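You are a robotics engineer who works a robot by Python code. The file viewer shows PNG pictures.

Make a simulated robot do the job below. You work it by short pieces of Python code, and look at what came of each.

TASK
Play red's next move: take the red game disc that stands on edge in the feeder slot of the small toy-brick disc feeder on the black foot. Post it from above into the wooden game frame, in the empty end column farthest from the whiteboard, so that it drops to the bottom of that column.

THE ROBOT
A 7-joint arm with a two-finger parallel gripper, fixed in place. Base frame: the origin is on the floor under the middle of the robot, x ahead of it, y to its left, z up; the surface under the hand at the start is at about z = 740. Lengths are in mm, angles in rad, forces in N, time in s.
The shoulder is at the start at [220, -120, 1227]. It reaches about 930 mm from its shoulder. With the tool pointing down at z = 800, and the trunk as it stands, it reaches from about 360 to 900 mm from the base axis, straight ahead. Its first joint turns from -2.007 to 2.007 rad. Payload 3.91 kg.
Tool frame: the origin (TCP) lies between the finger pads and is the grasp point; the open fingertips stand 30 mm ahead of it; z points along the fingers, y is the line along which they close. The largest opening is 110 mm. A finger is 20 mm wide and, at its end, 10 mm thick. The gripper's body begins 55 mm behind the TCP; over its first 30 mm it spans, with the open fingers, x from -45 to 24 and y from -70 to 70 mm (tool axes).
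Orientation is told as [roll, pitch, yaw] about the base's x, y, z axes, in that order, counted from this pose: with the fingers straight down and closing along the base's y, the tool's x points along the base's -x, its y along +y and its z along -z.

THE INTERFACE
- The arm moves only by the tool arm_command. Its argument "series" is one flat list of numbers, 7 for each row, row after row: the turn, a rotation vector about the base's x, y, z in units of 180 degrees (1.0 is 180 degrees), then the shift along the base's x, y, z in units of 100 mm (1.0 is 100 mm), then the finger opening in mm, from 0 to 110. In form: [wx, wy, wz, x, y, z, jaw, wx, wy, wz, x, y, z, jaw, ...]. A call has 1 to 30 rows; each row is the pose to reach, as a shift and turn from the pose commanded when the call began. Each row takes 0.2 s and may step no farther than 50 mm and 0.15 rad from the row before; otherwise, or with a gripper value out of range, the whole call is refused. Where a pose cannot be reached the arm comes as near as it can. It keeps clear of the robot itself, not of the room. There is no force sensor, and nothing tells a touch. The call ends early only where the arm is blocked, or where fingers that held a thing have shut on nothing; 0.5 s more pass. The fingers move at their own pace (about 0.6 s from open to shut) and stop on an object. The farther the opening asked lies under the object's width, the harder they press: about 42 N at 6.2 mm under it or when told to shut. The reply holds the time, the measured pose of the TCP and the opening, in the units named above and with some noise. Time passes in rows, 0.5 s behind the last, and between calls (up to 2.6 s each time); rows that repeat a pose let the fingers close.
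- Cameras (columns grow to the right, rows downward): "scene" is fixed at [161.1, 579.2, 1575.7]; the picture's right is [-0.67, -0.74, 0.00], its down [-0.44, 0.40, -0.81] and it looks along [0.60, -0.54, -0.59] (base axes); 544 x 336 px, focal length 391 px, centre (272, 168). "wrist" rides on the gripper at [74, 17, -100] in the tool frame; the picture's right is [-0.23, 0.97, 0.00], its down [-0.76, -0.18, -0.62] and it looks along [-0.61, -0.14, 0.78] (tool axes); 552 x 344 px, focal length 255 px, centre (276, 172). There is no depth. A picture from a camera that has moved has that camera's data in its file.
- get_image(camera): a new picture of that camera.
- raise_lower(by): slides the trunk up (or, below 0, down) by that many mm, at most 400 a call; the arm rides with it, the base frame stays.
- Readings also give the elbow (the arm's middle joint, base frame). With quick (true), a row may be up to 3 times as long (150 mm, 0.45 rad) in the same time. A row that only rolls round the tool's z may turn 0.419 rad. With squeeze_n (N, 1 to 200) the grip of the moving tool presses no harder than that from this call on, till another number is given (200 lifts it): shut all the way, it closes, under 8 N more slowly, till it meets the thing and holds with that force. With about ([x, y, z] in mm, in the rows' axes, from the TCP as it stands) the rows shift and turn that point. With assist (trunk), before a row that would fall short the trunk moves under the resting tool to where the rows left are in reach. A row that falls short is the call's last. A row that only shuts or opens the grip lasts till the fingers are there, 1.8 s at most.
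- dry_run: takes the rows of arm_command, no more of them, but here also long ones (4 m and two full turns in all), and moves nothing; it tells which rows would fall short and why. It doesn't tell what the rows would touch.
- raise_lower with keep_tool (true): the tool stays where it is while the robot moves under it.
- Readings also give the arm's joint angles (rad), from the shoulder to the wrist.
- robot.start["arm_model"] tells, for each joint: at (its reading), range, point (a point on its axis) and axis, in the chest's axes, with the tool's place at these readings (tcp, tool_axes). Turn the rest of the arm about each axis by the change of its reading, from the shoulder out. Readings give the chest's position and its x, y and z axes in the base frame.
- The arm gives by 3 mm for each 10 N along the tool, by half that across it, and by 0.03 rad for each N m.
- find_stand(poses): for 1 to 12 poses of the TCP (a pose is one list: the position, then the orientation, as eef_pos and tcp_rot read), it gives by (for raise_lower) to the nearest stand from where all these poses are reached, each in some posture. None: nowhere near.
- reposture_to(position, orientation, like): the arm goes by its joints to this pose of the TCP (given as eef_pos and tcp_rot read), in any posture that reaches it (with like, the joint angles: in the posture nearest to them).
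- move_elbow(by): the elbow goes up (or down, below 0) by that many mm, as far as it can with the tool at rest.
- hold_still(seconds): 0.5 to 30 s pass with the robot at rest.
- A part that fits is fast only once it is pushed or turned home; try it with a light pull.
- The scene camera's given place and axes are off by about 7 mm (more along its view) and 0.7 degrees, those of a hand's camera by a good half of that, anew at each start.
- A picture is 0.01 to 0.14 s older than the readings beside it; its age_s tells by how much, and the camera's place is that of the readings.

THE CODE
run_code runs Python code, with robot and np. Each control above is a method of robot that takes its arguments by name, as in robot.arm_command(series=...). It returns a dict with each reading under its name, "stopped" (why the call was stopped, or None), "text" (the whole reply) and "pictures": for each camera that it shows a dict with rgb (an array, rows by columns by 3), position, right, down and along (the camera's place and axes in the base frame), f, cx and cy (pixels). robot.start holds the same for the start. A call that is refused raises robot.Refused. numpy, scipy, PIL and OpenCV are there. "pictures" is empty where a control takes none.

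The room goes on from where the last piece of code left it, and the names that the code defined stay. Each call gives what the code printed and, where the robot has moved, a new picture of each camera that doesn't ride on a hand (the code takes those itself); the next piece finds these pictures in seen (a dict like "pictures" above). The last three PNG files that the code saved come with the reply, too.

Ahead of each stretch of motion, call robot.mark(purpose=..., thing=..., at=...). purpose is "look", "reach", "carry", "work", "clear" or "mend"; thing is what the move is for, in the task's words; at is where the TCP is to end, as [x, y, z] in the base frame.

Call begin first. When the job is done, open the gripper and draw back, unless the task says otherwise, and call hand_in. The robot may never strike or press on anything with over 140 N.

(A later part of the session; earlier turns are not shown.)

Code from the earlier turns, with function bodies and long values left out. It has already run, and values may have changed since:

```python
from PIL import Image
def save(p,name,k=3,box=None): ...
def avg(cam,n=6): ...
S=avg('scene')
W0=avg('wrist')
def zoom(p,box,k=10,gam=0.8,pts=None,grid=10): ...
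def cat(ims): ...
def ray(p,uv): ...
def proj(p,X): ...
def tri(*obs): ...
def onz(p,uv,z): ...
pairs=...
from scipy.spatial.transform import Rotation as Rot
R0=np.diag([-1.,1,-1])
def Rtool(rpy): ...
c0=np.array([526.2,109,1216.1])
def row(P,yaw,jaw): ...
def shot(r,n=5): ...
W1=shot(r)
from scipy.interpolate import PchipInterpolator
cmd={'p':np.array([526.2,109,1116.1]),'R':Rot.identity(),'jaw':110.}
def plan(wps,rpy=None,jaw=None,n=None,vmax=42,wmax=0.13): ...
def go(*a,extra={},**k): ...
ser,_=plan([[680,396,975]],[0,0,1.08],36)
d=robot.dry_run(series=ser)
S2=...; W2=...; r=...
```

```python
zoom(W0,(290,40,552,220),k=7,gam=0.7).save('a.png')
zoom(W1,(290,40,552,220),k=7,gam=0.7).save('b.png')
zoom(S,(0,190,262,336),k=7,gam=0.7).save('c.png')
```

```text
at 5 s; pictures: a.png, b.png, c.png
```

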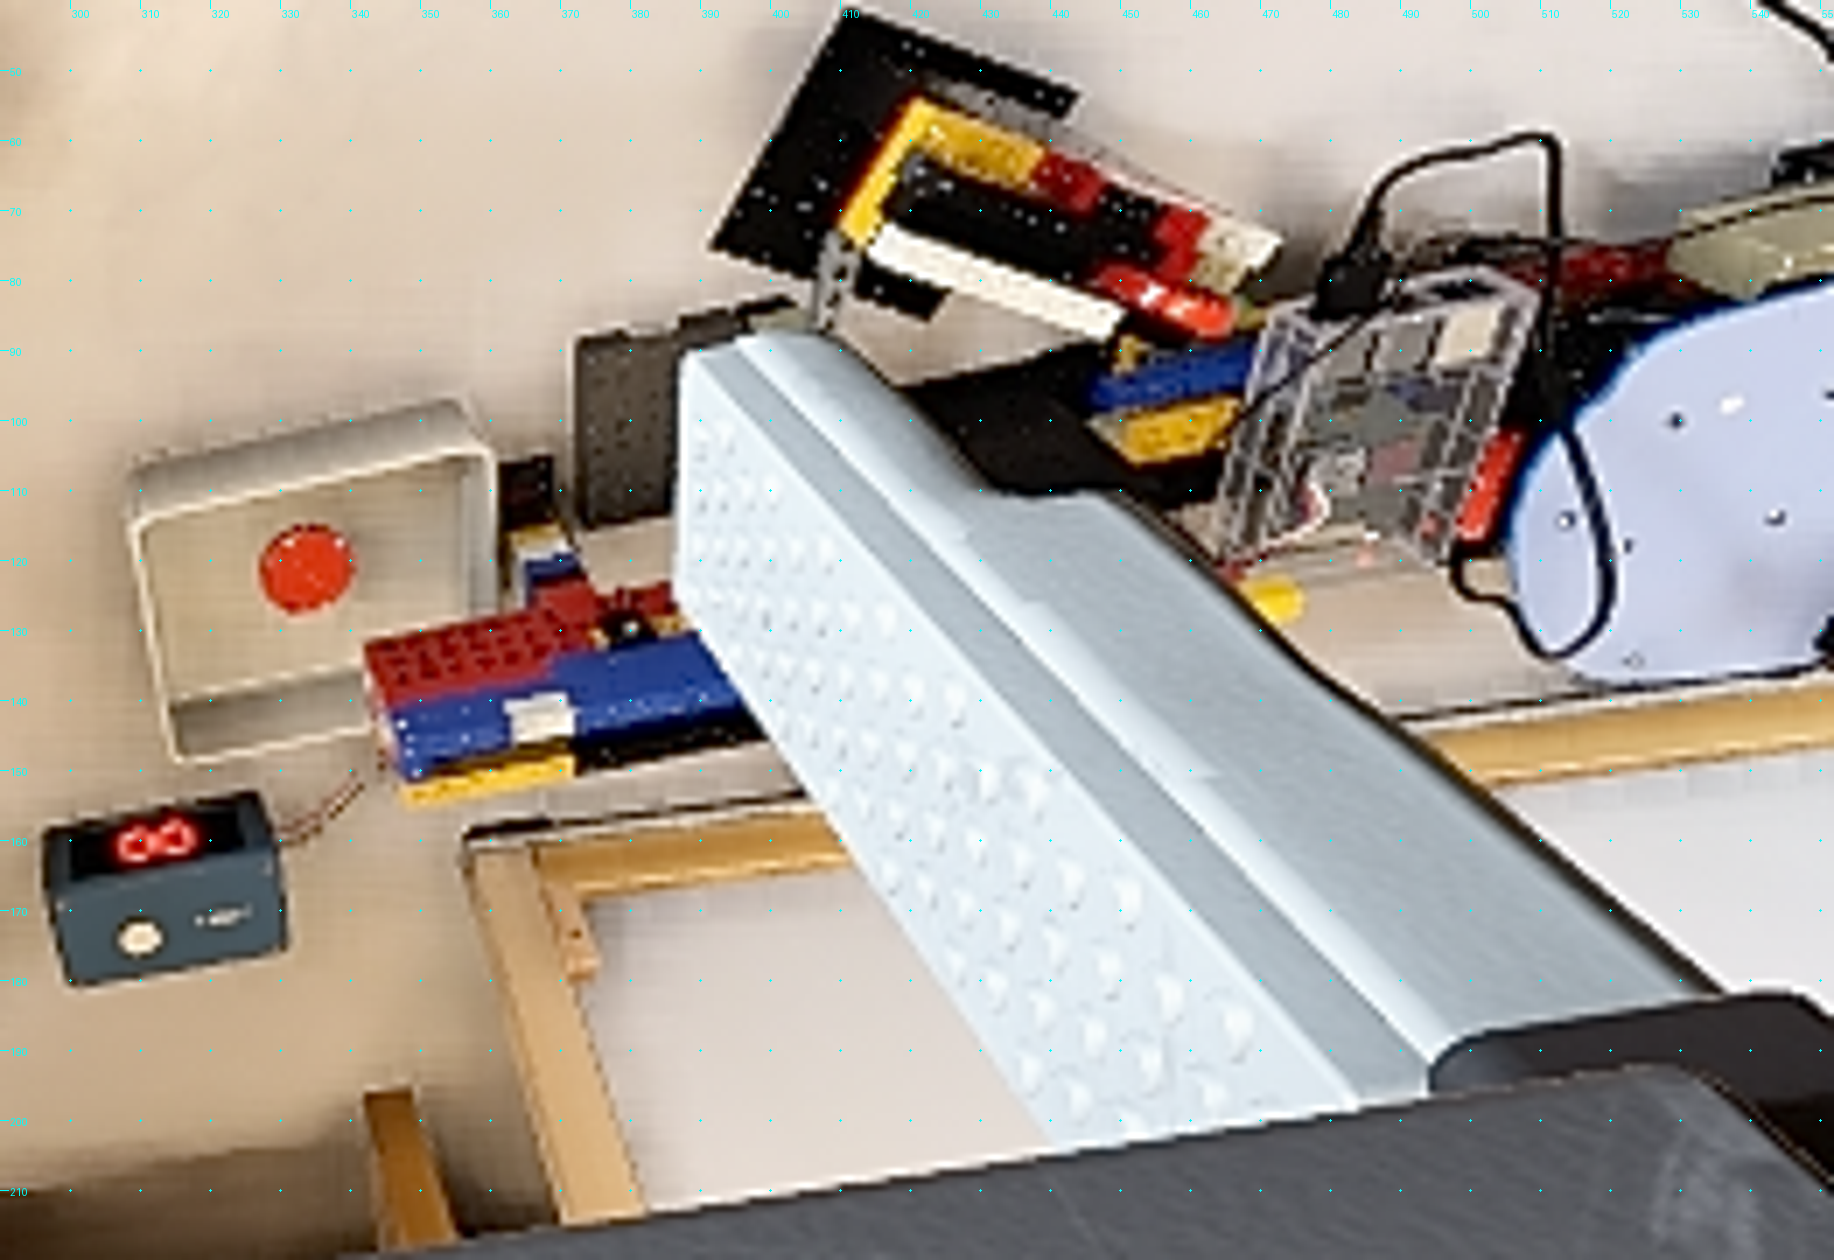

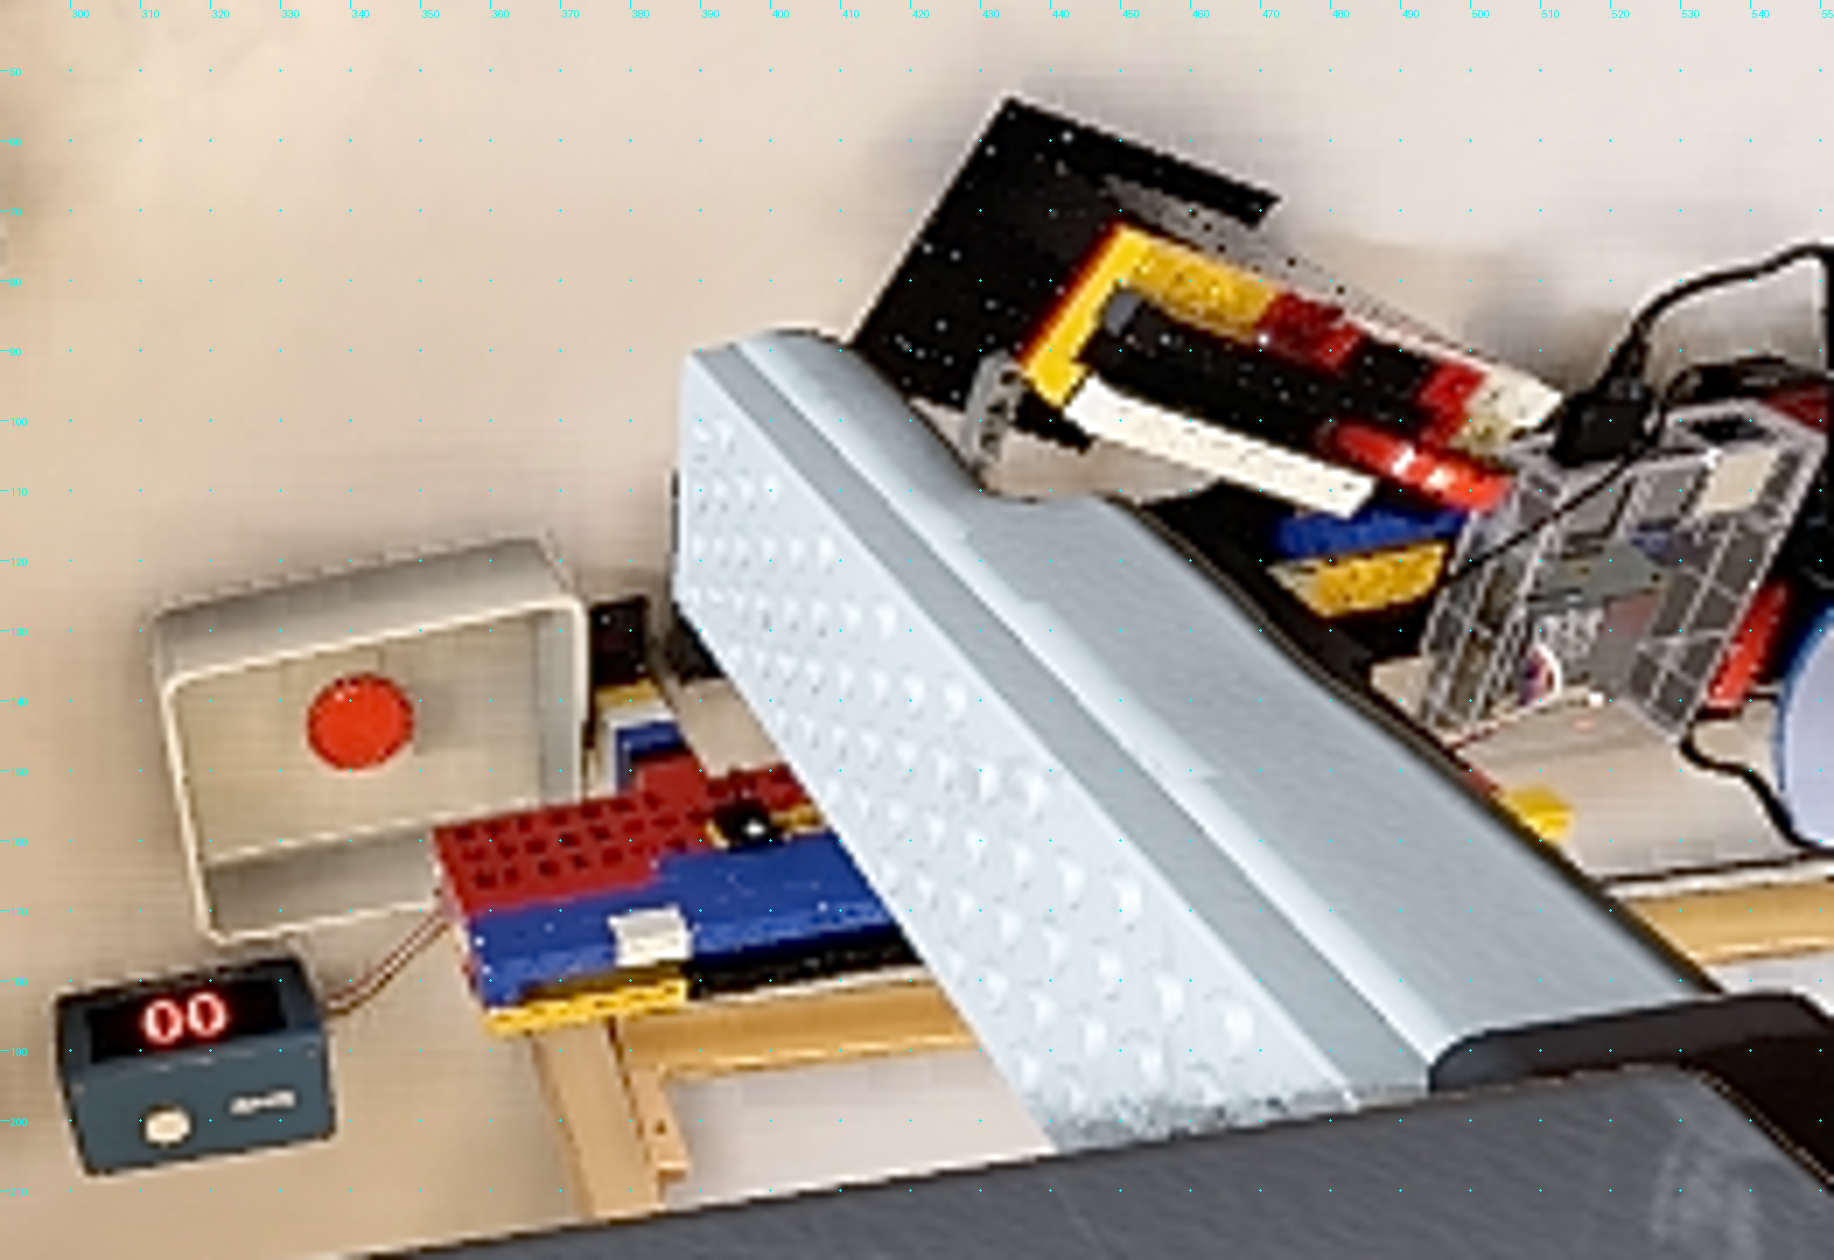

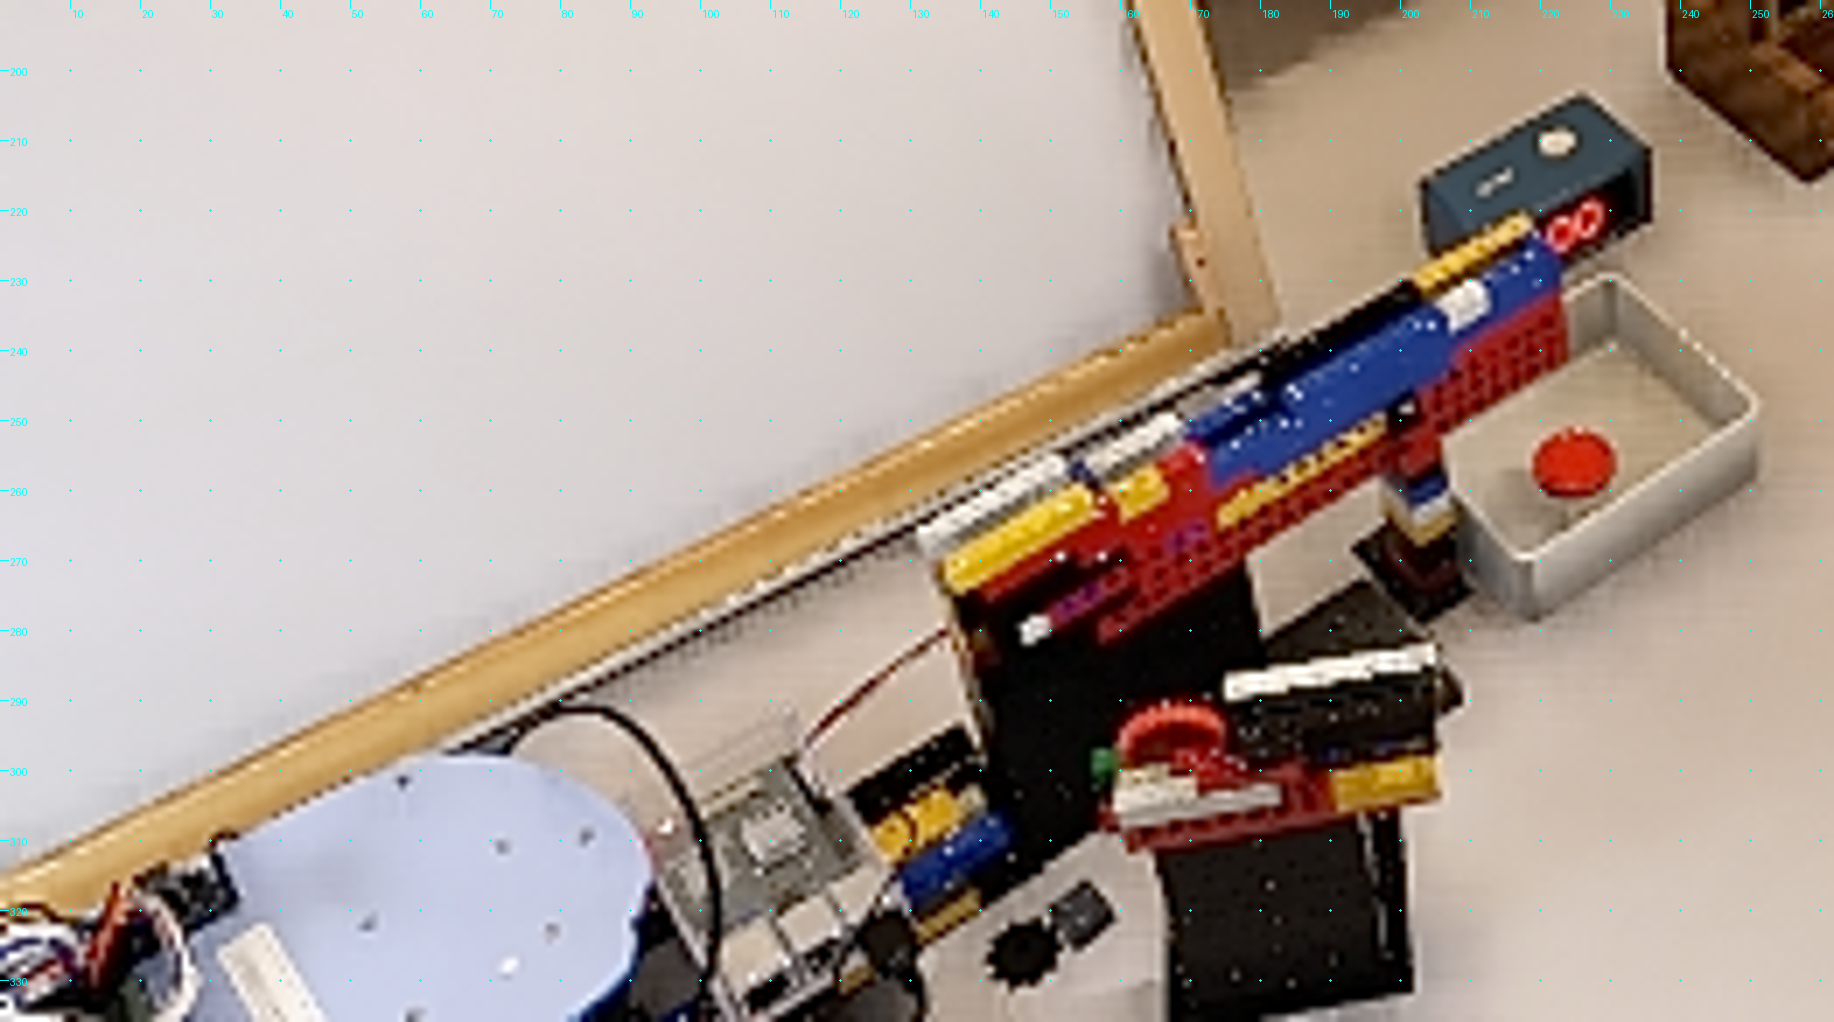

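```python
def vcat(ims):
    o=Image.new('RGB',(max(i.width for i in ims),sum(i.height for i in ims)));y=0
    for i in ims:o.paste(i,(0,y));y+=i.height
    return o
vcat([zoom(W0,(60,5,300,95),k=7),zoom(W1,(60,20,300,115),k=7)]).save('a.png')
zoom(S,(275,215,415,305),k=9,gam=0.7).save('b.png')
zoom(W2,(0,0,245,180),k=7,gam=0.7).save('c.png')
```

```text
at 5 s; pictures: a.png, b.png, c.png
```

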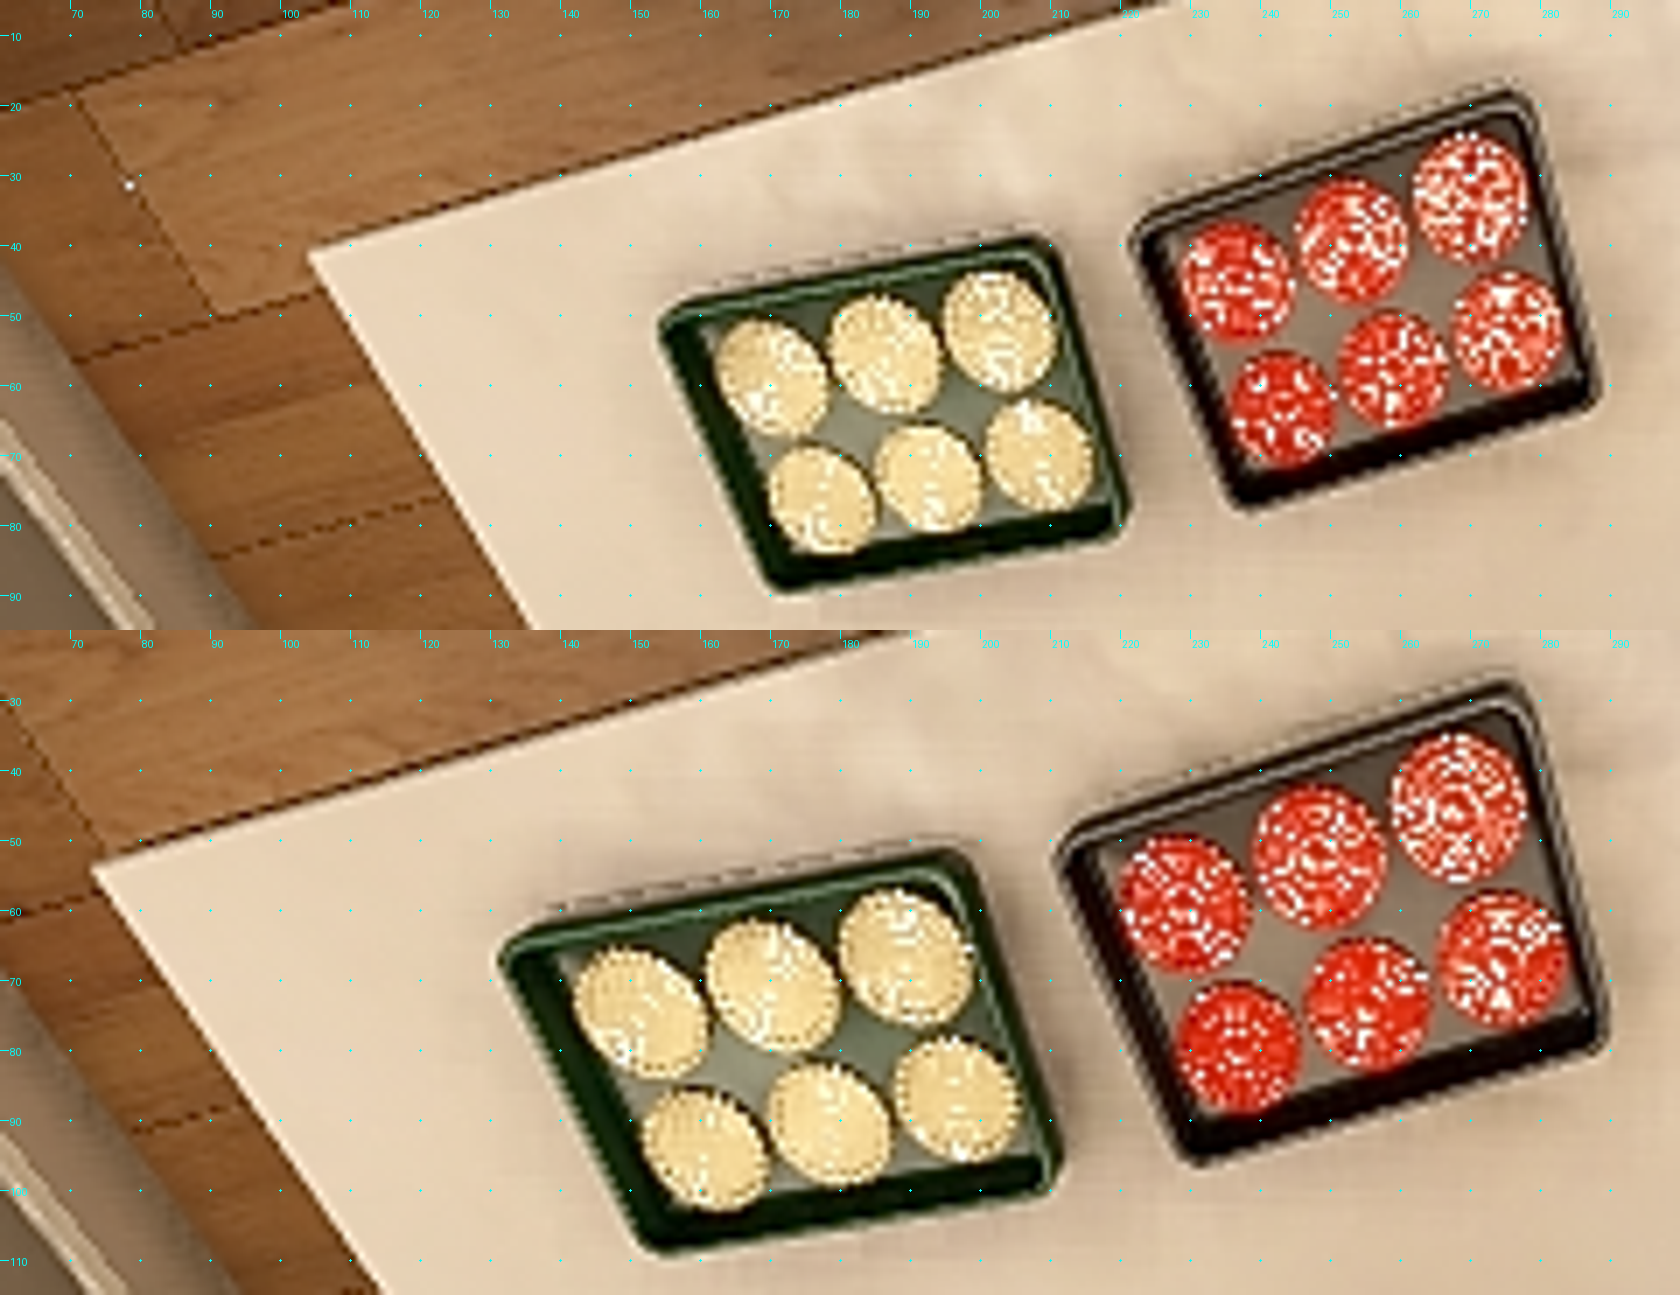

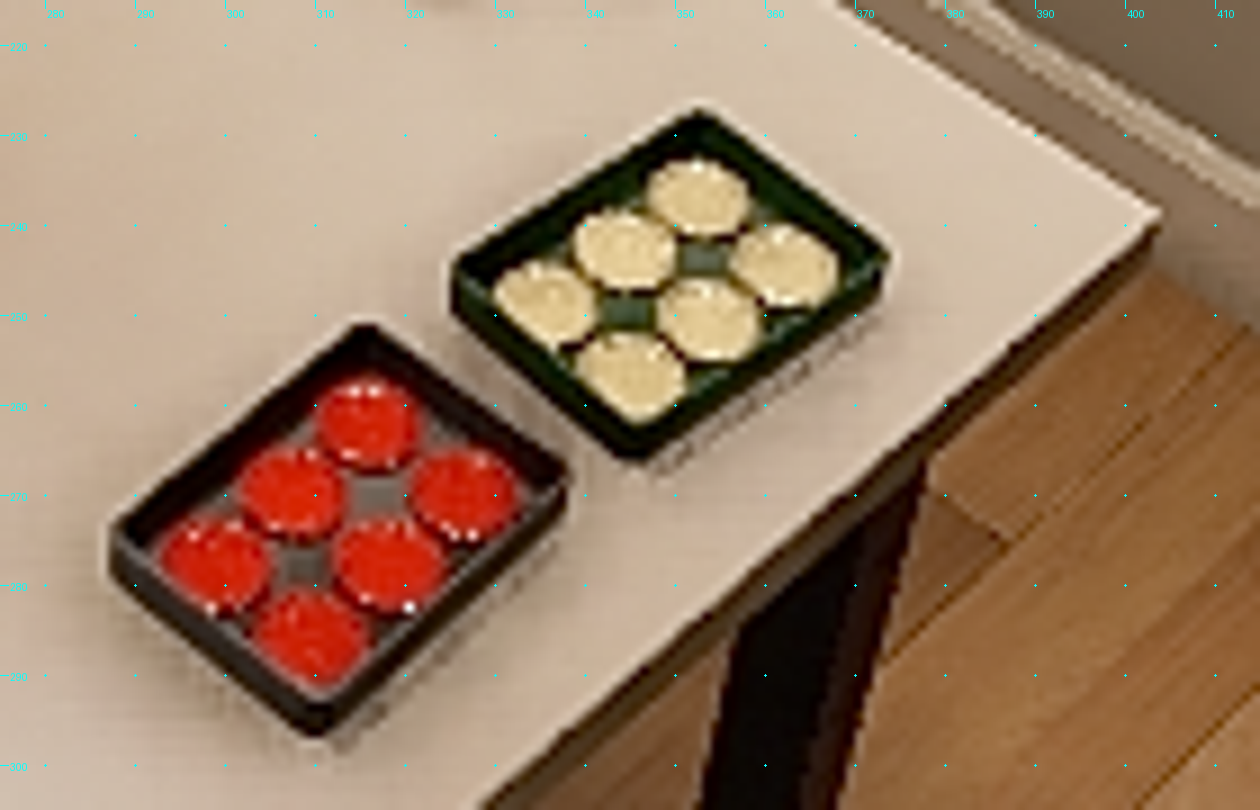

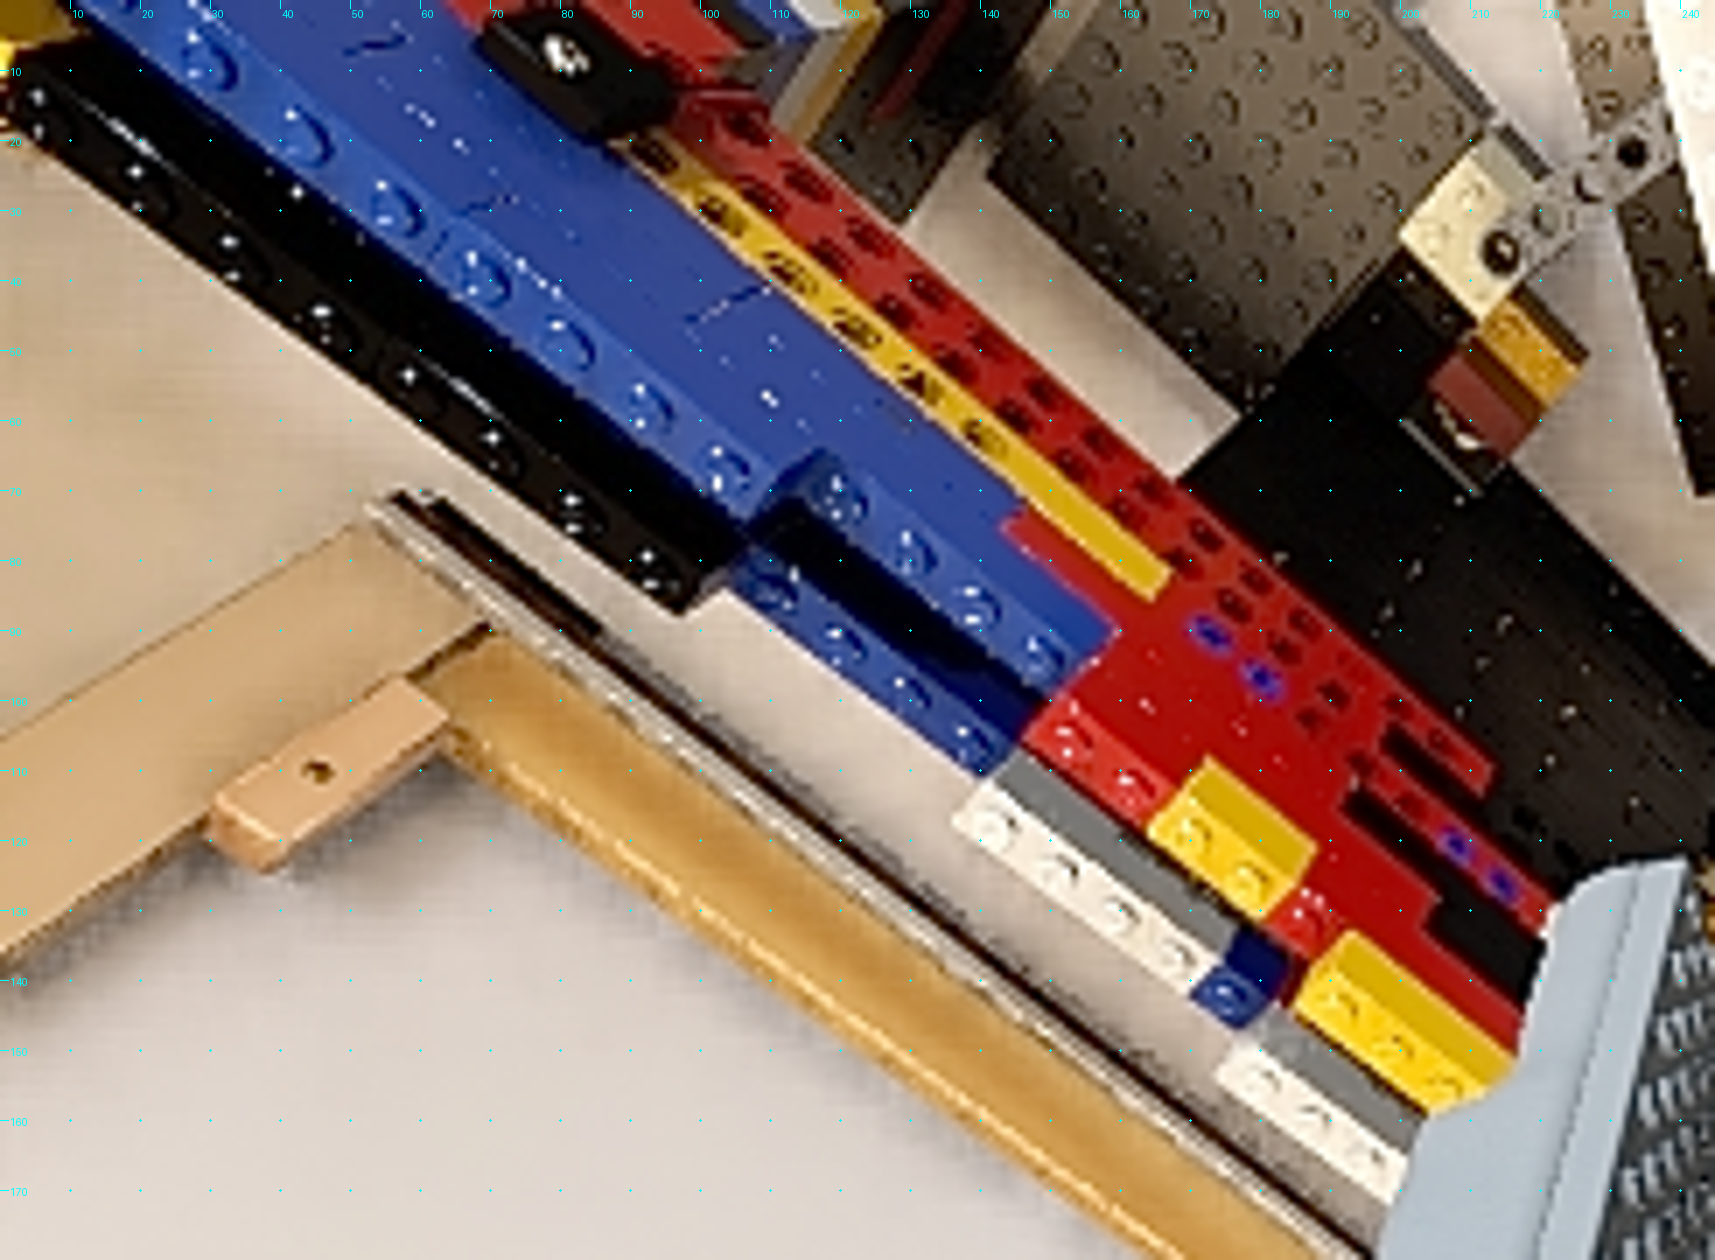

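```python
from scipy.optimize import least_squares
V={'S':S,'0':W0,'1':W1,'2':W2}
OB={
'wbscrew':{'0':(372.4,173.4),'1':(384.4,201.3),'S':(171.6,227.4),'2':(45.6,110)},
'dot':{'0':(537.3,97.7),'S':(72.6,328),'2':(313.3,208.1)},
'sA':{'0':(529.6,100),'S':(78.9,323),'2':(306.3,203.7)},
'sB':{'0':(513.9,114.1),'S':(83.7,309.6),'2':(282.6,205)},
'sC':{'0':(522.4,117.9),'S':(71.9,311),'2':(284.4,216.6)},
'sD':{'0':(543.7,113.9),'S':(52.6,321.9)},'sE':{'0':(523.4,134.3),'S':(57.6,301.6)},
'bowl':{'0':(333.9,121.3),'1':(341.4,143.1),'S':(224.9,256.1)},
'button':{'0':(310,173.9),'1':(313.9,200.9),'S':(222.4,210.3)},
'00':{'0':(312.4,159.6),'1':(316.4,185.3),'S':(225.1,222.1)},
'eth':{'0':(498.9,88),'1':(537.6,108.3),'S':(107.4,326.4),'2':(300,163.9)},
'gear':{'S':(146.3,326),'2':(276.9,100.7)},
'grey':{'0':(372.9,115.7),'2':(141.1,25)},
'fA':{'0':(411.1,40.8),'1':(434.1,53.7)},'fB':{'0':(444.4,53.2),'1':(473.1,68.3),'2':(299,58.5)},'fC':{'0':(422.6,86),'2':(242.3,71)},
'wb1':{'2':(251,67),'1':(482.8,113.8),'0':(448,88.7),'S':(174.8,286)},
'wc':{'2':(298,95.3),'1':(513,96.7),'0':(473.2,74.3),'S':(159.2,305.5)},
'tc':{'0':(104,41.6),'1':(73.1,54.6),'S':(404,238.7)}}
a0=[(170.3,59),(186.6,55.6),(202.9,52.3),(177.4,76.3),(192.7,73.3),(208.4,70),(236.7,45.4),(253.1,39.3),(270,33.1),(243.1,63.3),(259,57.9),(275.3,52.3)]
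a1=[(151.6,74.7),(170.3,70.9),(189.4,66.7),(160.7,94.1),(178.6,90.6),(196.7,86.9),(229.1,59),(248.4,52.3),(268.3,45.3),(236.9,79.6),(255.4,73.3),(274.4,67)]
aS=[(362.3,244.4),(353.8,250.4),(345.2,256.8),(352.6,236.9),(344.3,242.7),(335.8,248.7),(326.4,269.9),(318.1,277.8),(309.4,285.9),(315.9,262.1),(307.4,269.8),(298.9,277.8)]
for i in range(12): OB['d%d'%i]={'0':a0[i],'1':a1[i],'S':aS[i]}
for i in range(6): OB['div%d'%i]={'S':pairs['div%d'%i][0],'0':pairs['div%d'%i][1]}
def corr(p,x):
    M=np.stack([p['right'],p['down'],p['along']],1); u,_,vt=np.linalg.svd(M); M=u@vt
    q=dict(p); q['position']=p['position']+M@x[:3]; M=M@Rot.from_rotvec(x[3:6]).as_matrix()
    q['right'],q['down'],q['along']=M.T; q['f']=p['f']*(1+x[6]); return q
def BA(fs=1e-4,verbose=True,extra=None):
    keys=list(OB); X0=np.array([tri(*[(V[v],uv) for v,uv in OB[k].items()])[0] for k in keys])
    sw=np.array([3,3,5,.006,.006,.006,fs]); ss=np.array([6,6,10,.01,.01,.01,fs])
    def cams(x): return {v:corr(V[v],x[7:14]*ss if v[0]=='S' else x[:7]*sw) for v in V}
    def res(x):
        C=cams(x); X=x[14:].reshape(-1,3); o=[x[:14]]
        for k,P in zip(keys,X):
            for v,uv in OB[k].items(): o.append((proj(C[v],P)-uv)/0.35)
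        if extra: o.append(extra(C,dict(zip(keys,X))))
        return np.concatenate(o)
    s=least_squares(res,np.r_[np.zeros(14),X0.ravel()],loss='soft_l1',f_scale=2)
    cov=np.sqrt(np.diag(np.linalg.inv(s.jac.T@s.jac)))
    C=cams(s.x); X=dict(zip(keys,s.x[14:].reshape(-1,3)))
    print('cost',s.cost,'wrist',np.round(s.x[:7]*sw,4).tolist(),'+-',np.round(cov[:7]*sw,4).tolist(),'scene',np.round(s.x[7:14]*ss,4).tolist())
    if verbose:
        for k in keys: print(k,X[k],{v:np.round(proj(C[v],X[k])-uv,1).tolist() for v,uv in OB[k].items()})
    return C,X,s.x[:7]*sw,s.x[7:14]*ss
BA(0.03,False)
C,X,xw,xs=BA()
```

```text
cost 49.38183686585927 wrist [1.2594, 1.5602, 6.4618, -0.0044, -0.0154, -0.0013, -0.0107] +- [1.4296, 2.5496, 3.7748, 0.0024, 0.004, 0.0043, 0.0054] scene [3.1776, -1.1479, -11.5709, 0.0021, 0.0048, -0.0108, -0.0027]
cost 51.31933334266529 wrist [1.7925, 1.0847, 4.5023, -0.0008, -0.0141, -0.0011, -0.0] +- [1.4213, 2.4132, 3.3177, 0.0016, 0.0038, 0.0043, 0.0001] scene [2.9932, -1.3168, -8.6199, -0.001, 0.0046, -0.0115, 0.0]
wbscrew [909.15 261.97 808.34] {'0': [-0.7, 0.3], '1': [0.6, 0.8], 'S': [0.4, -0.2], '2': [0.4, -0.2]}
dot [770.9  575.89 823.85] {'0': [0.0, -0.1], 'S': [-0.1, -0.1], '2': [-0.0, -0.1]}
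sA [772.33 561.79 824.91] {'0': [-0.2, 0.1], 'S': [0.1, 0.1], '2': [0.1, 0.1]}
sB [798.91 542.13 824.4 ] {'0': [-0.1, 0.0], 'S': [-0.1, -0.1], '2': [0.2, -0.0]}
sC [812.98 562.51 823.92] {'0': [-0.1, 0.1], 'S': [-0.2, -0.2], '2': [0.2, -0.1]}
sD [813.16 602.3  823.26] {'0': [0.0, 0.0], 'S': [0.0, 0.0]}
sE [856.01 577.57 824.73] {'0': [0.0, 0.1], 'S': [0.0, 0.1]}
bowl [769.88 188.11 752.91] {'0': [-0.5, -0.2], '1': [0.4, 0.3], 'S': [0.1, 0.2]}
button [887.06 108.09 792.66] {'0': [-0.3, -0.1], '1': [0.3, 0.3], 'S': [0.1, 0.3]}
00 [857.75 120.61 773.15] {'0': [-0.4, 0.2], '1': [0.4, 0.2], 'S': [0.2, 0.4]}
eth [747.67 518.42 795.3 ] {'0': [-0.1, -0.3], '1': [0.9, 0.6], 'S': [-0.2, 0.2], '2': [-0.5, -0.9]}
gear [725.01 446.51 747.9 ] {'S': [0.0, 0.0], '2': [-0.0, 0.0]}
grey [775.46 279.82 756.69] {'0': [-0.0, 0.2], '2': [0.1, -0.1]}
fA [637.97 367.54 722.  ] {'0': [-0.1, 0.2], '1': [0.1, -0.2]}
fB [669.52 424.33 748.24] {'0': [-0.5, -0.0], '1': [0.4, -0.1], '2': [-0.1, 0.0]}
fC [730.47 388.56 750.31] {'0': [-0.0, 0.1], '2': [0.1, -0.0]}
wb1 [686.4  374.51 870.17] {'2': [0.0, 0.2], '1': [0.4, 0.2], '0': [-1.1, -0.3], 'S': [0.5, 0.1]}
wc [676.84 421.2  855.34] {'2': [-0.4, 0.0], '1': [1.1, -0.1], '0': [-1.0, -0.4], 'S': [-0.0, 0.0]}
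tc [ 486.84 -251.35  741.34] {'0': [-0.4, -0.2], '1': [0.4, 0.0], 'S': [0.1, -0.2]}
d0 [ 547.18 -128.02  755.42] {'0': [-0.2, -0.2], '1': [0.1, 0.1], 'S': [-0.1, -0.0]}
d1 [548.91 -92.09 755.62] {'0': [-0.3, -0.1], '1': [0.2, 0.1], 'S': [-0.1, -0.0]}
d2 [550.76 -57.08 753.98] {'0': [-0.3, -0.3], '1': [0.2, 0.2], 'S': [-0.1, -0.0]}
d3 [ 582.83 -129.69  756.5 ] {'0': [-0.2, -0.1], '1': [0.2, 0.1], 'S': [0.1, -0.0]}
d4 [584.91 -94.99 755.12] {'0': [-0.1, -0.2], '1': [0.1, 0.2], 'S': [0.0, 0.0]}
d5 [586.26 -59.42 755.11] {'0': [-0.2, -0.2], '1': [0.1, 0.2], 'S': [-0.1, 0.0]}
d6 [554.99  14.64 753.2 ] {'0': [-0.2, -0.2], '1': [0.2, 0.2], 'S': [-0.0, 0.0]}
d7 [552.29  50.03 753.08] {'0': [-0.2, -0.1], '1': [0.2, 0.1], 'S': [-0.1, -0.0]}
d8 [549.51  85.48 753.48] {'0': [-0.2, -0.0], '1': [0.2, 0.0], 'S': [-0.0, -0.0]}
d9 [591.02  16.41 753.7 ] {'0': [-0.2, -0.1], '1': [0.2, 0.1], 'S': [0.0, 0.0]}
d10 [588.61  51.71 752.56] {'0': [-0.3, -0.1], '1': [0.3, 0.2], 'S': [0.1, 0.0]}
d11 [585.97  86.96 752.07] {'0': [-0.4, -0.2], '1': [0.2, 0.1], 'S': [-0.1, -0.0]}
div0 [883.11   4.39 930.9 ] {'S': [-0.1, -0.2], '0': [-0.0, -0.2]}
div1 [882.04 -30.98 932.07] {'S': [-0.1, -0.1], '0': [-0.0, -0.1]}
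div2 [881.42 -67.85 932.29] {'S': [-0.0, -0.0], '0': [-0.0, -0.0]}
div3 [ 881.67 -104.55  932.31] {'S': [-0.0, -0.1], '0': [-0.0, -0.1]}
div4 [ 879.55 -139.46  934.53] {'S': [-0.0, -0.0], '0': [-0.0, -0.0]}
div5 [ 877.28 -174.89  936.57] {'S': [0.0, 0.0], '0': [0.0, 0.0]}
at 5 s; pictures: none, as the robot has not moved
```

```python
print(W0['position'],W1['position'],W0['along'].tolist(),W1['along'].tolist())
Mt=np.array([[-0.2271,0.9739,-0.0005],[-0.7613,-0.1778,-0.6236],[-0.6073,-0.1412,0.7818]]).T
u_,_,vt_=np.linalg.svd(Mt); Mt=u_@vt_
ct=np.array([73.8,16.9,-100.3])
CT={'position':ct,'right':Mt[:,0],'down':Mt[:,1],'along':Mt[:,2],'f':254.7,'cx':276.,'cy':172.}
def toolpose(p):
    M=np.stack([p['right'],p['down'],p['along']],1); u,_,vt=np.linalg.svd(M); R=u@vt@Mt.T
    return p['position']-R@ct,R
for p in (W0,W1,W2):
    t,R=toolpose(p); print(t,np.round(Rot.from_matrix(R@R0).as_euler('xyz'),4).tolist(),p['tcp'],p['rpy'].tolist())
FO=[(109.8,1,-1,(178.3,136)),(109.8,-1,-1,(193,163.3)),(109.8,1,1,(388,90.3)),(109.8,-1,1,(386.3,124.5)),(37.7,1,-1,(241.1,122.3)),(37.7,1,1,(314,106.5)),(37.7,-1,-1,(250.8,151.5))]
def BA(fs=1e-4,verbose=True,extra=None,tipsd=5.):
    keys=[k for k in OB if len(OB[k])>1]; X0=np.array([tri(*[(V[v],uv) for v,uv in OB[k].items()])[0] for k in keys])
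    sw=np.array([3,3,6,.006,.006,.006,fs]); ss=np.array([6,6,10,.01,.01,.01,fs]); sv=np.array([.7,.7,.7,.0015,.0015,.0015,0])
    ws=[v for v in V if v[0]!='S']; n0=18+7*len(ws)
    def cams(x):
        C={v:corr(corr(V[v],x[18+7*i:25+7*i]*sv),x[:7]*sw) for i,v in enumerate(ws)}; C['S']=corr(S,x[7:14]*ss); return C
    def fing(x): return np.array([10+x[14],0+x[15]*.7,30+x[16]*tipsd,x[17]*.3])
    def res(x):
        C=cams(x); X=x[n0:].reshape(-1,3); o=[x[:n0]]; D=dict(zip(keys,X))
        for k,P in zip(keys,X):
            for v,uv in OB[k].items(): o.append((proj(C[v],P)-uv)/0.3)
        c=corr(CT,x[:7]*sw); g=fing(x)
        for op,sx,sy,uv in FO: o.append((proj(c,[sx*g[0]+g[3],sy*(op/2+g[1]),g[2]])-uv)/0.5)
        z=np.array([D['d%d'%i][2] for i in range(12)]); o.append((z-z.mean())/.5)
        z=np.array([D['div%d'%i][2] for i in range(6)]); o.append((z-z.mean())/.2)
        o.append([(D['tc'][2]-740)/3])
        if extra: o.append(extra(C,D))
        return np.concatenate(o)
    s=least_squares(res,np.r_[np.zeros(n0),X0.ravel()],loss='soft_l1',f_scale=2.5)
    cov=np.sqrt(np.diag(np.linalg.inv(s.jac.T@s.jac)))
    C=cams(s.x); X=dict(zip(keys,s.x[n0:].reshape(-1,3))); sd=dict(zip(keys,cov[n0:].reshape(-1,3)))
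    print('cost',s.cost,'wrist',np.round(s.x[:7]*sw,4).tolist(),'+-',np.round(cov[:7]*sw,4).tolist(),'scene',np.round(s.x[7:14]*ss,4).tolist(),'finger',fing(s.x))
    print(s.x[18:n0].reshape(-1,7)[:,:6])
    for k in (keys if verbose is True else verbose): print(k,X[k],sd[k],{v:np.round(proj(C[v],X[k])-uv,1).tolist() for v,uv in OB[k].items()})
    return C,X,s.x[:7]*sw,s.x[7:14]*ss,fing(s.x)
sel=['wb1','wc','tc','fB','fC','gear','div0','div4','div5','d0']
BA(0.03,sel); BA(verbose=sel,tipsd=0.5)
C,X,xw,xs,fg=BA(verbose=sel)
```

```text
[ 453.7  125.8 1316.6] [ 453.3  125.4 1216.3] [0.6073, -0.1412, -0.7818] [0.6071, -0.1424, -0.7819]
[ 527.5  108.9 1216.3] [-0.0, 0.0, 0.0] [ 526.2  109.  1216.1] [0.0, 0.0, 0.0]
[ 527.06  108.36 1116.  ] [-0.0008, 0.0002, -0.0009] [ 527.1  108.7 1116.7] [0.0, 0.002, 0.0]
[679.37 397.19 976.83] [0.0016, -0.0035, 1.0755] [679.5 397.  975.4] [0.001, -0.004, 1.075]
cost 21.531939809920242 wrist [-1.4766, 2.7244, 8.654, -0.0001, -0.0057, 0.0006, -0.0015] +- [0.3807, 1.8077, 2.4227, 0.0025, 0.0024, 0.0017, 0.0058] scene [3.0111, -5.1569, -4.4267, -0.0055, 0.0016, -0.0112, -0.0009] finger [ 9.51  0.61 26.23  0.05]
[[-0.3  -0.44  0.71  0.16 -0.83 -0.15]
 [ 0.53  0.37 -0.86 -0.02  0.79  0.27]
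 [-0.19 -0.02 -0.08 -0.08 -0.2  -0.29]]
wb1 [689.58 375.85 869.36] [0.89 0.9  3.02] {'2': [0.1, 0.1], '1': [-0.0, 0.2], '0': [-0.1, 0.0], 'S': [0.2, 0.0]}
wc [679.77 422.38 854.72] [0.92 1.05 3.08] {'2': [-0.2, -0.1], '1': [0.3, -0.1], '0': [-0.2, -0.1], 'S': [-0.2, -0.1]}
tc [ 491.26 -250.96  737.17] [1.8  2.89 2.77] {'0': [-0.1, -0.0], '1': [0.1, -0.1], 'S': [-0.1, -0.3]}
fB [671.87 425.75 748.57] [1.11 1.17 3.37] {'0': [0.3, 0.1], '1': [-0.1, -0.1], '2': [-0.0, -0.0]}
fC [734.17 391.01 745.74] [1.39 1.19 3.91] {'0': [0.0, -0.0], '2': [-0.0, 0.0]}
gear [727.23 448.21 747.35] [1.26 1.24 3.55] {'S': [0.0, 0.0], '2': [-0.0, 0.0]}
div0 [888.97   3.48 925.82] [2.66 1.52 3.93] {'S': [-0.0, -0.3], '0': [0.0, -0.2]}
div4 [ 888.82 -143.43  925.83] [2.82 2.31 3.94] {'S': [-0.1, 0.0], '0': [-0.1, -0.0]}
div5 [ 888.67 -180.95  925.84] [2.87 2.56 3.94] {'S': [-0.1, 0.2], '0': [-0.1, 0.0]}
d0 [ 551.63 -128.84  749.76] [1.56 1.76 2.98] {'0': [0.0, 0.0], '1': [-0.1, -0.0], 'S': [-0.1, 0.1]}
cost 22.48080255463575 wrist [-1.4985, 0.5329, 11.1145, 0.0003, -0.0057, 0.0006, -0.0] +- [0.3339, 0.527, 0.8467, 0.0023, 0.0022, 0.0017, 0.0001] scene [3.1571, -3.5803, -2.1656, -0.0068, 0.0013, -0.0118, 0.0] finger [ 9.52  0.67 29.88  0.05]
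[[-0.24 -0.43  0.67  0.15 -0.79 -0.16]
 [ 0.61  0.46 -0.93 -0.04  0.81  0.24]
 [-0.25 -0.12 -0.16 -0.07 -0.22 -0.25]]
wb1 [689.46 375.67 866.01] [0.88 0.9  1.55] {'2': [0.1, 0.0], '1': [-0.0, 0.2], '0': [-0.1, 0.0], 'S': [0.2, 0.0]}
wc [679.65 422.16 851.39] [0.91 1.04 1.6 ] {'2': [-0.2, -0.1], '1': [0.3, -0.1], '0': [-0.2, -0.1], 'S': [-0.2, -0.1]}
tc [ 491.25 -249.3   735.49] [1.47 2.26 2.71] {'0': [-0.0, -0.1], '1': [0.0, -0.1], 'S': [-0.1, -0.4]}
fB [671.81 425.59 745.15] [1.08 1.17 2.1 ] {'0': [0.3, 0.1], '1': [-0.1, -0.1], '2': [-0.0, -0.0]}
fC [734.12 390.91 742.15] [1.35 1.18 2.75] {'0': [0.0, -0.0], '2': [-0.0, 0.0]}
gear [727.11 448.02 743.94] [1.26 1.24 2.34] {'S': [-0.0, -0.0], '2': [0.0, -0.0]}
div0 [889.17   3.52 921.79] [2.64 1.37 2.41] {'S': [-0.0, -0.2], '0': [0.0, -0.2]}
div4 [ 889.03 -143.31  921.8 ] [2.8  1.96 2.42] {'S': [-0.1, 0.0], '0': [-0.0, 0.0]}
div5 [ 888.87 -180.8   921.8 ] [2.85 2.14 2.42] {'S': [-0.1, 0.2], '0': [-0.1, 0.1]}
d0 [ 551.64 -128.35  746.78] [1.31 1.43 2.11] {'0': [0.0, 0.1], '1': [-0.1, -0.0], 'S': [-0.1, 0.1]}
cost 21.56661191908245 wrist [-1.525, 2.7419, 8.4493, 0.0002, -0.0055, 0.0006, -0.0] +- [0.3328, 1.74, 2.1598, 0.0023, 0.0022, 0.0017, 0.0001] scene [3.0354, -5.3487, -4.54, -0.006, 0.0014, -0.0113, -0.0] finger [ 9.51  0.62 26.26  0.06]
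[[-0.29 -0.44  0.66  0.19 -0.79 -0.17]
 [ 0.56  0.36 -0.85 -0.03  0.84  0.25]
 [-0.24 -0.05 -0.09 -0.07 -0.26 -0.26]]
wb1 [689.61 375.83 869.25] [0.89 0.9  2.85] {'2': [0.2, 0.1], '1': [-0.0, 0.2], '0': [-0.1, 0.0], 'S': [0.2, 0.0]}
wc [679.8  422.36 854.62] [0.91 1.04 2.87] {'2': [-0.2, -0.1], '1': [0.3, -0.1], '0': [-0.2, -0.1], 'S': [-0.2, -0.1]}
tc [ 491.52 -250.57  737.1 ] [1.48 2.38 2.75] {'0': [-0.1, -0.0], '1': [0.1, -0.1], 'S': [-0.1, -0.3]}
fB [671.92 425.76 748.42] [1.09 1.17 3.21] {'0': [0.3, 0.1], '1': [-0.1, -0.1], '2': [-0.0, -0.0]}
fC [734.26 391.07 745.43] [1.35 1.18 3.67] {'0': [0.0, -0.0], '2': [-0.0, 0.0]}
gear [727.24 448.2  747.27] [1.26 1.24 3.4 ] {'S': [-0.0, -0.0], '2': [0.0, -0.0]}
div0 [889.     3.65 925.47] [2.64 1.37 3.65] {'S': [-0.0, -0.2], '0': [0.0, -0.2]}
div4 [ 888.83 -143.12  925.48] [2.81 1.97 3.65] {'S': [-0.1, 0.0], '0': [-0.1, -0.0]}
div5 [ 888.67 -180.58  925.49] [2.85 2.14 3.65] {'S': [-0.1, 0.2], '0': [-0.1, 0.0]}
d0 [ 551.84 -128.59  749.61] [1.31 1.44 2.94] {'0': [0.0, 0.0], '1': [-0.1, -0.0], 'S': [-0.1, 0.1]}
at 5 s; pictures: none, as the robot has not moved
```

```python
C,X,xw,xs,fg=BA(verbose=['wb1','wc'],tipsd=2)
zz=X['bowl'][2]
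print('dia',np.linalg.norm(onz(C['1'],(333.9,143.6),zz)-onz(C['1'],(349,142.6),zz)), np.linalg.norm(onz(C['1'],(258.5,45.3),X['d8'][2])-onz(C['1'],(278.1,45.3),X['d8'][2])))
zb=X['wb1'][2]
a=[onz(C['2'],uv,zb) for uv in [(251,67),(235,0),(261.5,64.5),(246.8,0)]];print(a)
print(np.arctan2(*(a[0]-a[1])[1::-1]),np.arctan2(*(a[2]-a[3])[1::-1]))
st=np.array([onz(C['2'],uv,zb+1.7) for uv in [(243.3,12),(246.5,25),(249.6,37.6),(252.4,49.6),(255.2,61)]]);print(st,np.linalg.norm(np.diff(st,axis=0),axis=1))
for v,p,q in [('1',(482.8,113.8),(442,98.5)),('0',(448,88.7),(413.6,76.3))]:
    d=onz(C[v],p,zb)-onz(C[v],q,zb);print(d,np.linalg.norm(d),np.arctan2(d[1],d[0]))
d=X['fB']-X['fC'];print(np.arctan2(d[1],d[0])-np.pi/2)
print(tri((C['2'],(271.3,80)),(C['1'],(493.3,106.7)),(C['0'],(456.3,83)),(C['S'],(167.6,295.5))))
def cyl(c,yaw,lean=0,r=16,t=7.5,n=40):
    e=np.array([np.cos(yaw),np.sin(yaw),0]); nn=np.array([-np.sin(yaw),np.cos(yaw),0]); up=np.array([0,0,1.])
    up,nn=up*np.cos(lean)+nn*np.sin(lean),nn*np.cos(lean)-up*np.sin(lean)
    th=np.linspace(0,2*np.pi,n,endpoint=False)
    ring=r*(np.outer(np.cos(th),e)+np.outer(np.sin(th),up))
    return np.vstack([c+ring+nn*t/2,c+ring-nn*t/2])
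dc=tri((C['2'],(271.3,80)),(C['1'],(493.3,106.7)),(C['0'],(456.3,83)),(C['S'],(167.6,295.5)))[0]
P=cyl(dc,1.07)
cat([zoom(W2,(250,50,300,110),k=14,pts=proj(C['2'],P),gam=.6),zoom(W1,(475,90,515,125),k=14,pts=proj(C['1'],P),gam=.6),zoom(S,(150,280,190,315),k=14,pts=proj(C['S'],P),gam=.6)]).save('a.png')
```

```text
cost 22.13414757068325 wrist [-1.508, 1.3772, 10.0923, 0.0002, -0.0056, 0.0006, -0.0] +- [0.3334, 1.1653, 1.5132, 0.0023, 0.0022, 0.0017, 0.0001] scene [3.111, -4.2575, -3.0682, -0.0065, 0.0014, -0.0116, 0.0] finger [ 9.52  0.65 28.49  0.05]
[[-0.25 -0.44  0.67  0.16 -0.79 -0.16]
 [ 0.59  0.42 -0.9  -0.04  0.82  0.24]
 [-0.25 -0.1  -0.14 -0.07 -0.23 -0.25]]
wb1 [689.51 375.73 867.26] [0.88 0.9  2.17] {'2': [0.1, 0.1], '1': [-0.0, 0.2], '0': [-0.1, 0.0], 'S': [0.2, 0.0]}
wc [679.71 422.23 852.63] [0.91 1.04 2.2 ] {'2': [-0.2, -0.1], '1': [0.3, -0.1], '0': [-0.2, -0.1], 'S': [-0.2, -0.1]}
dia 31.722921201780178 32.567347977122566
[array([689.57, 375.63, 867.26]), array([667.09, 338.44, 867.26]), array([682.29, 379.66, 867.26]), array([661.26, 343.64, 867.26])]
1.026953443085188 1.0422540270751035
[[667.63 346.77 868.96]
 [671.53 353.55 868.96]
 [675.54 360.5  868.96]
 [679.65 367.41 868.96]
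 [683.68 374.4  868.96]] [7.83 8.02 8.04 8.08]
[38.21 61.28  0.  ] 72.21818189889831 1.013240759827135
[36.31 60.61  0.  ] 70.65466476876702 1.031023733014717
1.0629307108604085
(array([688.25, 396.41, 854.61]), [array([-0.44,  0.48]), array([-0.4 , -0.28]), array([ 0.44, -0.21]), array([ 0.07, -0.14])])
at 5 s; pictures: a.png
```

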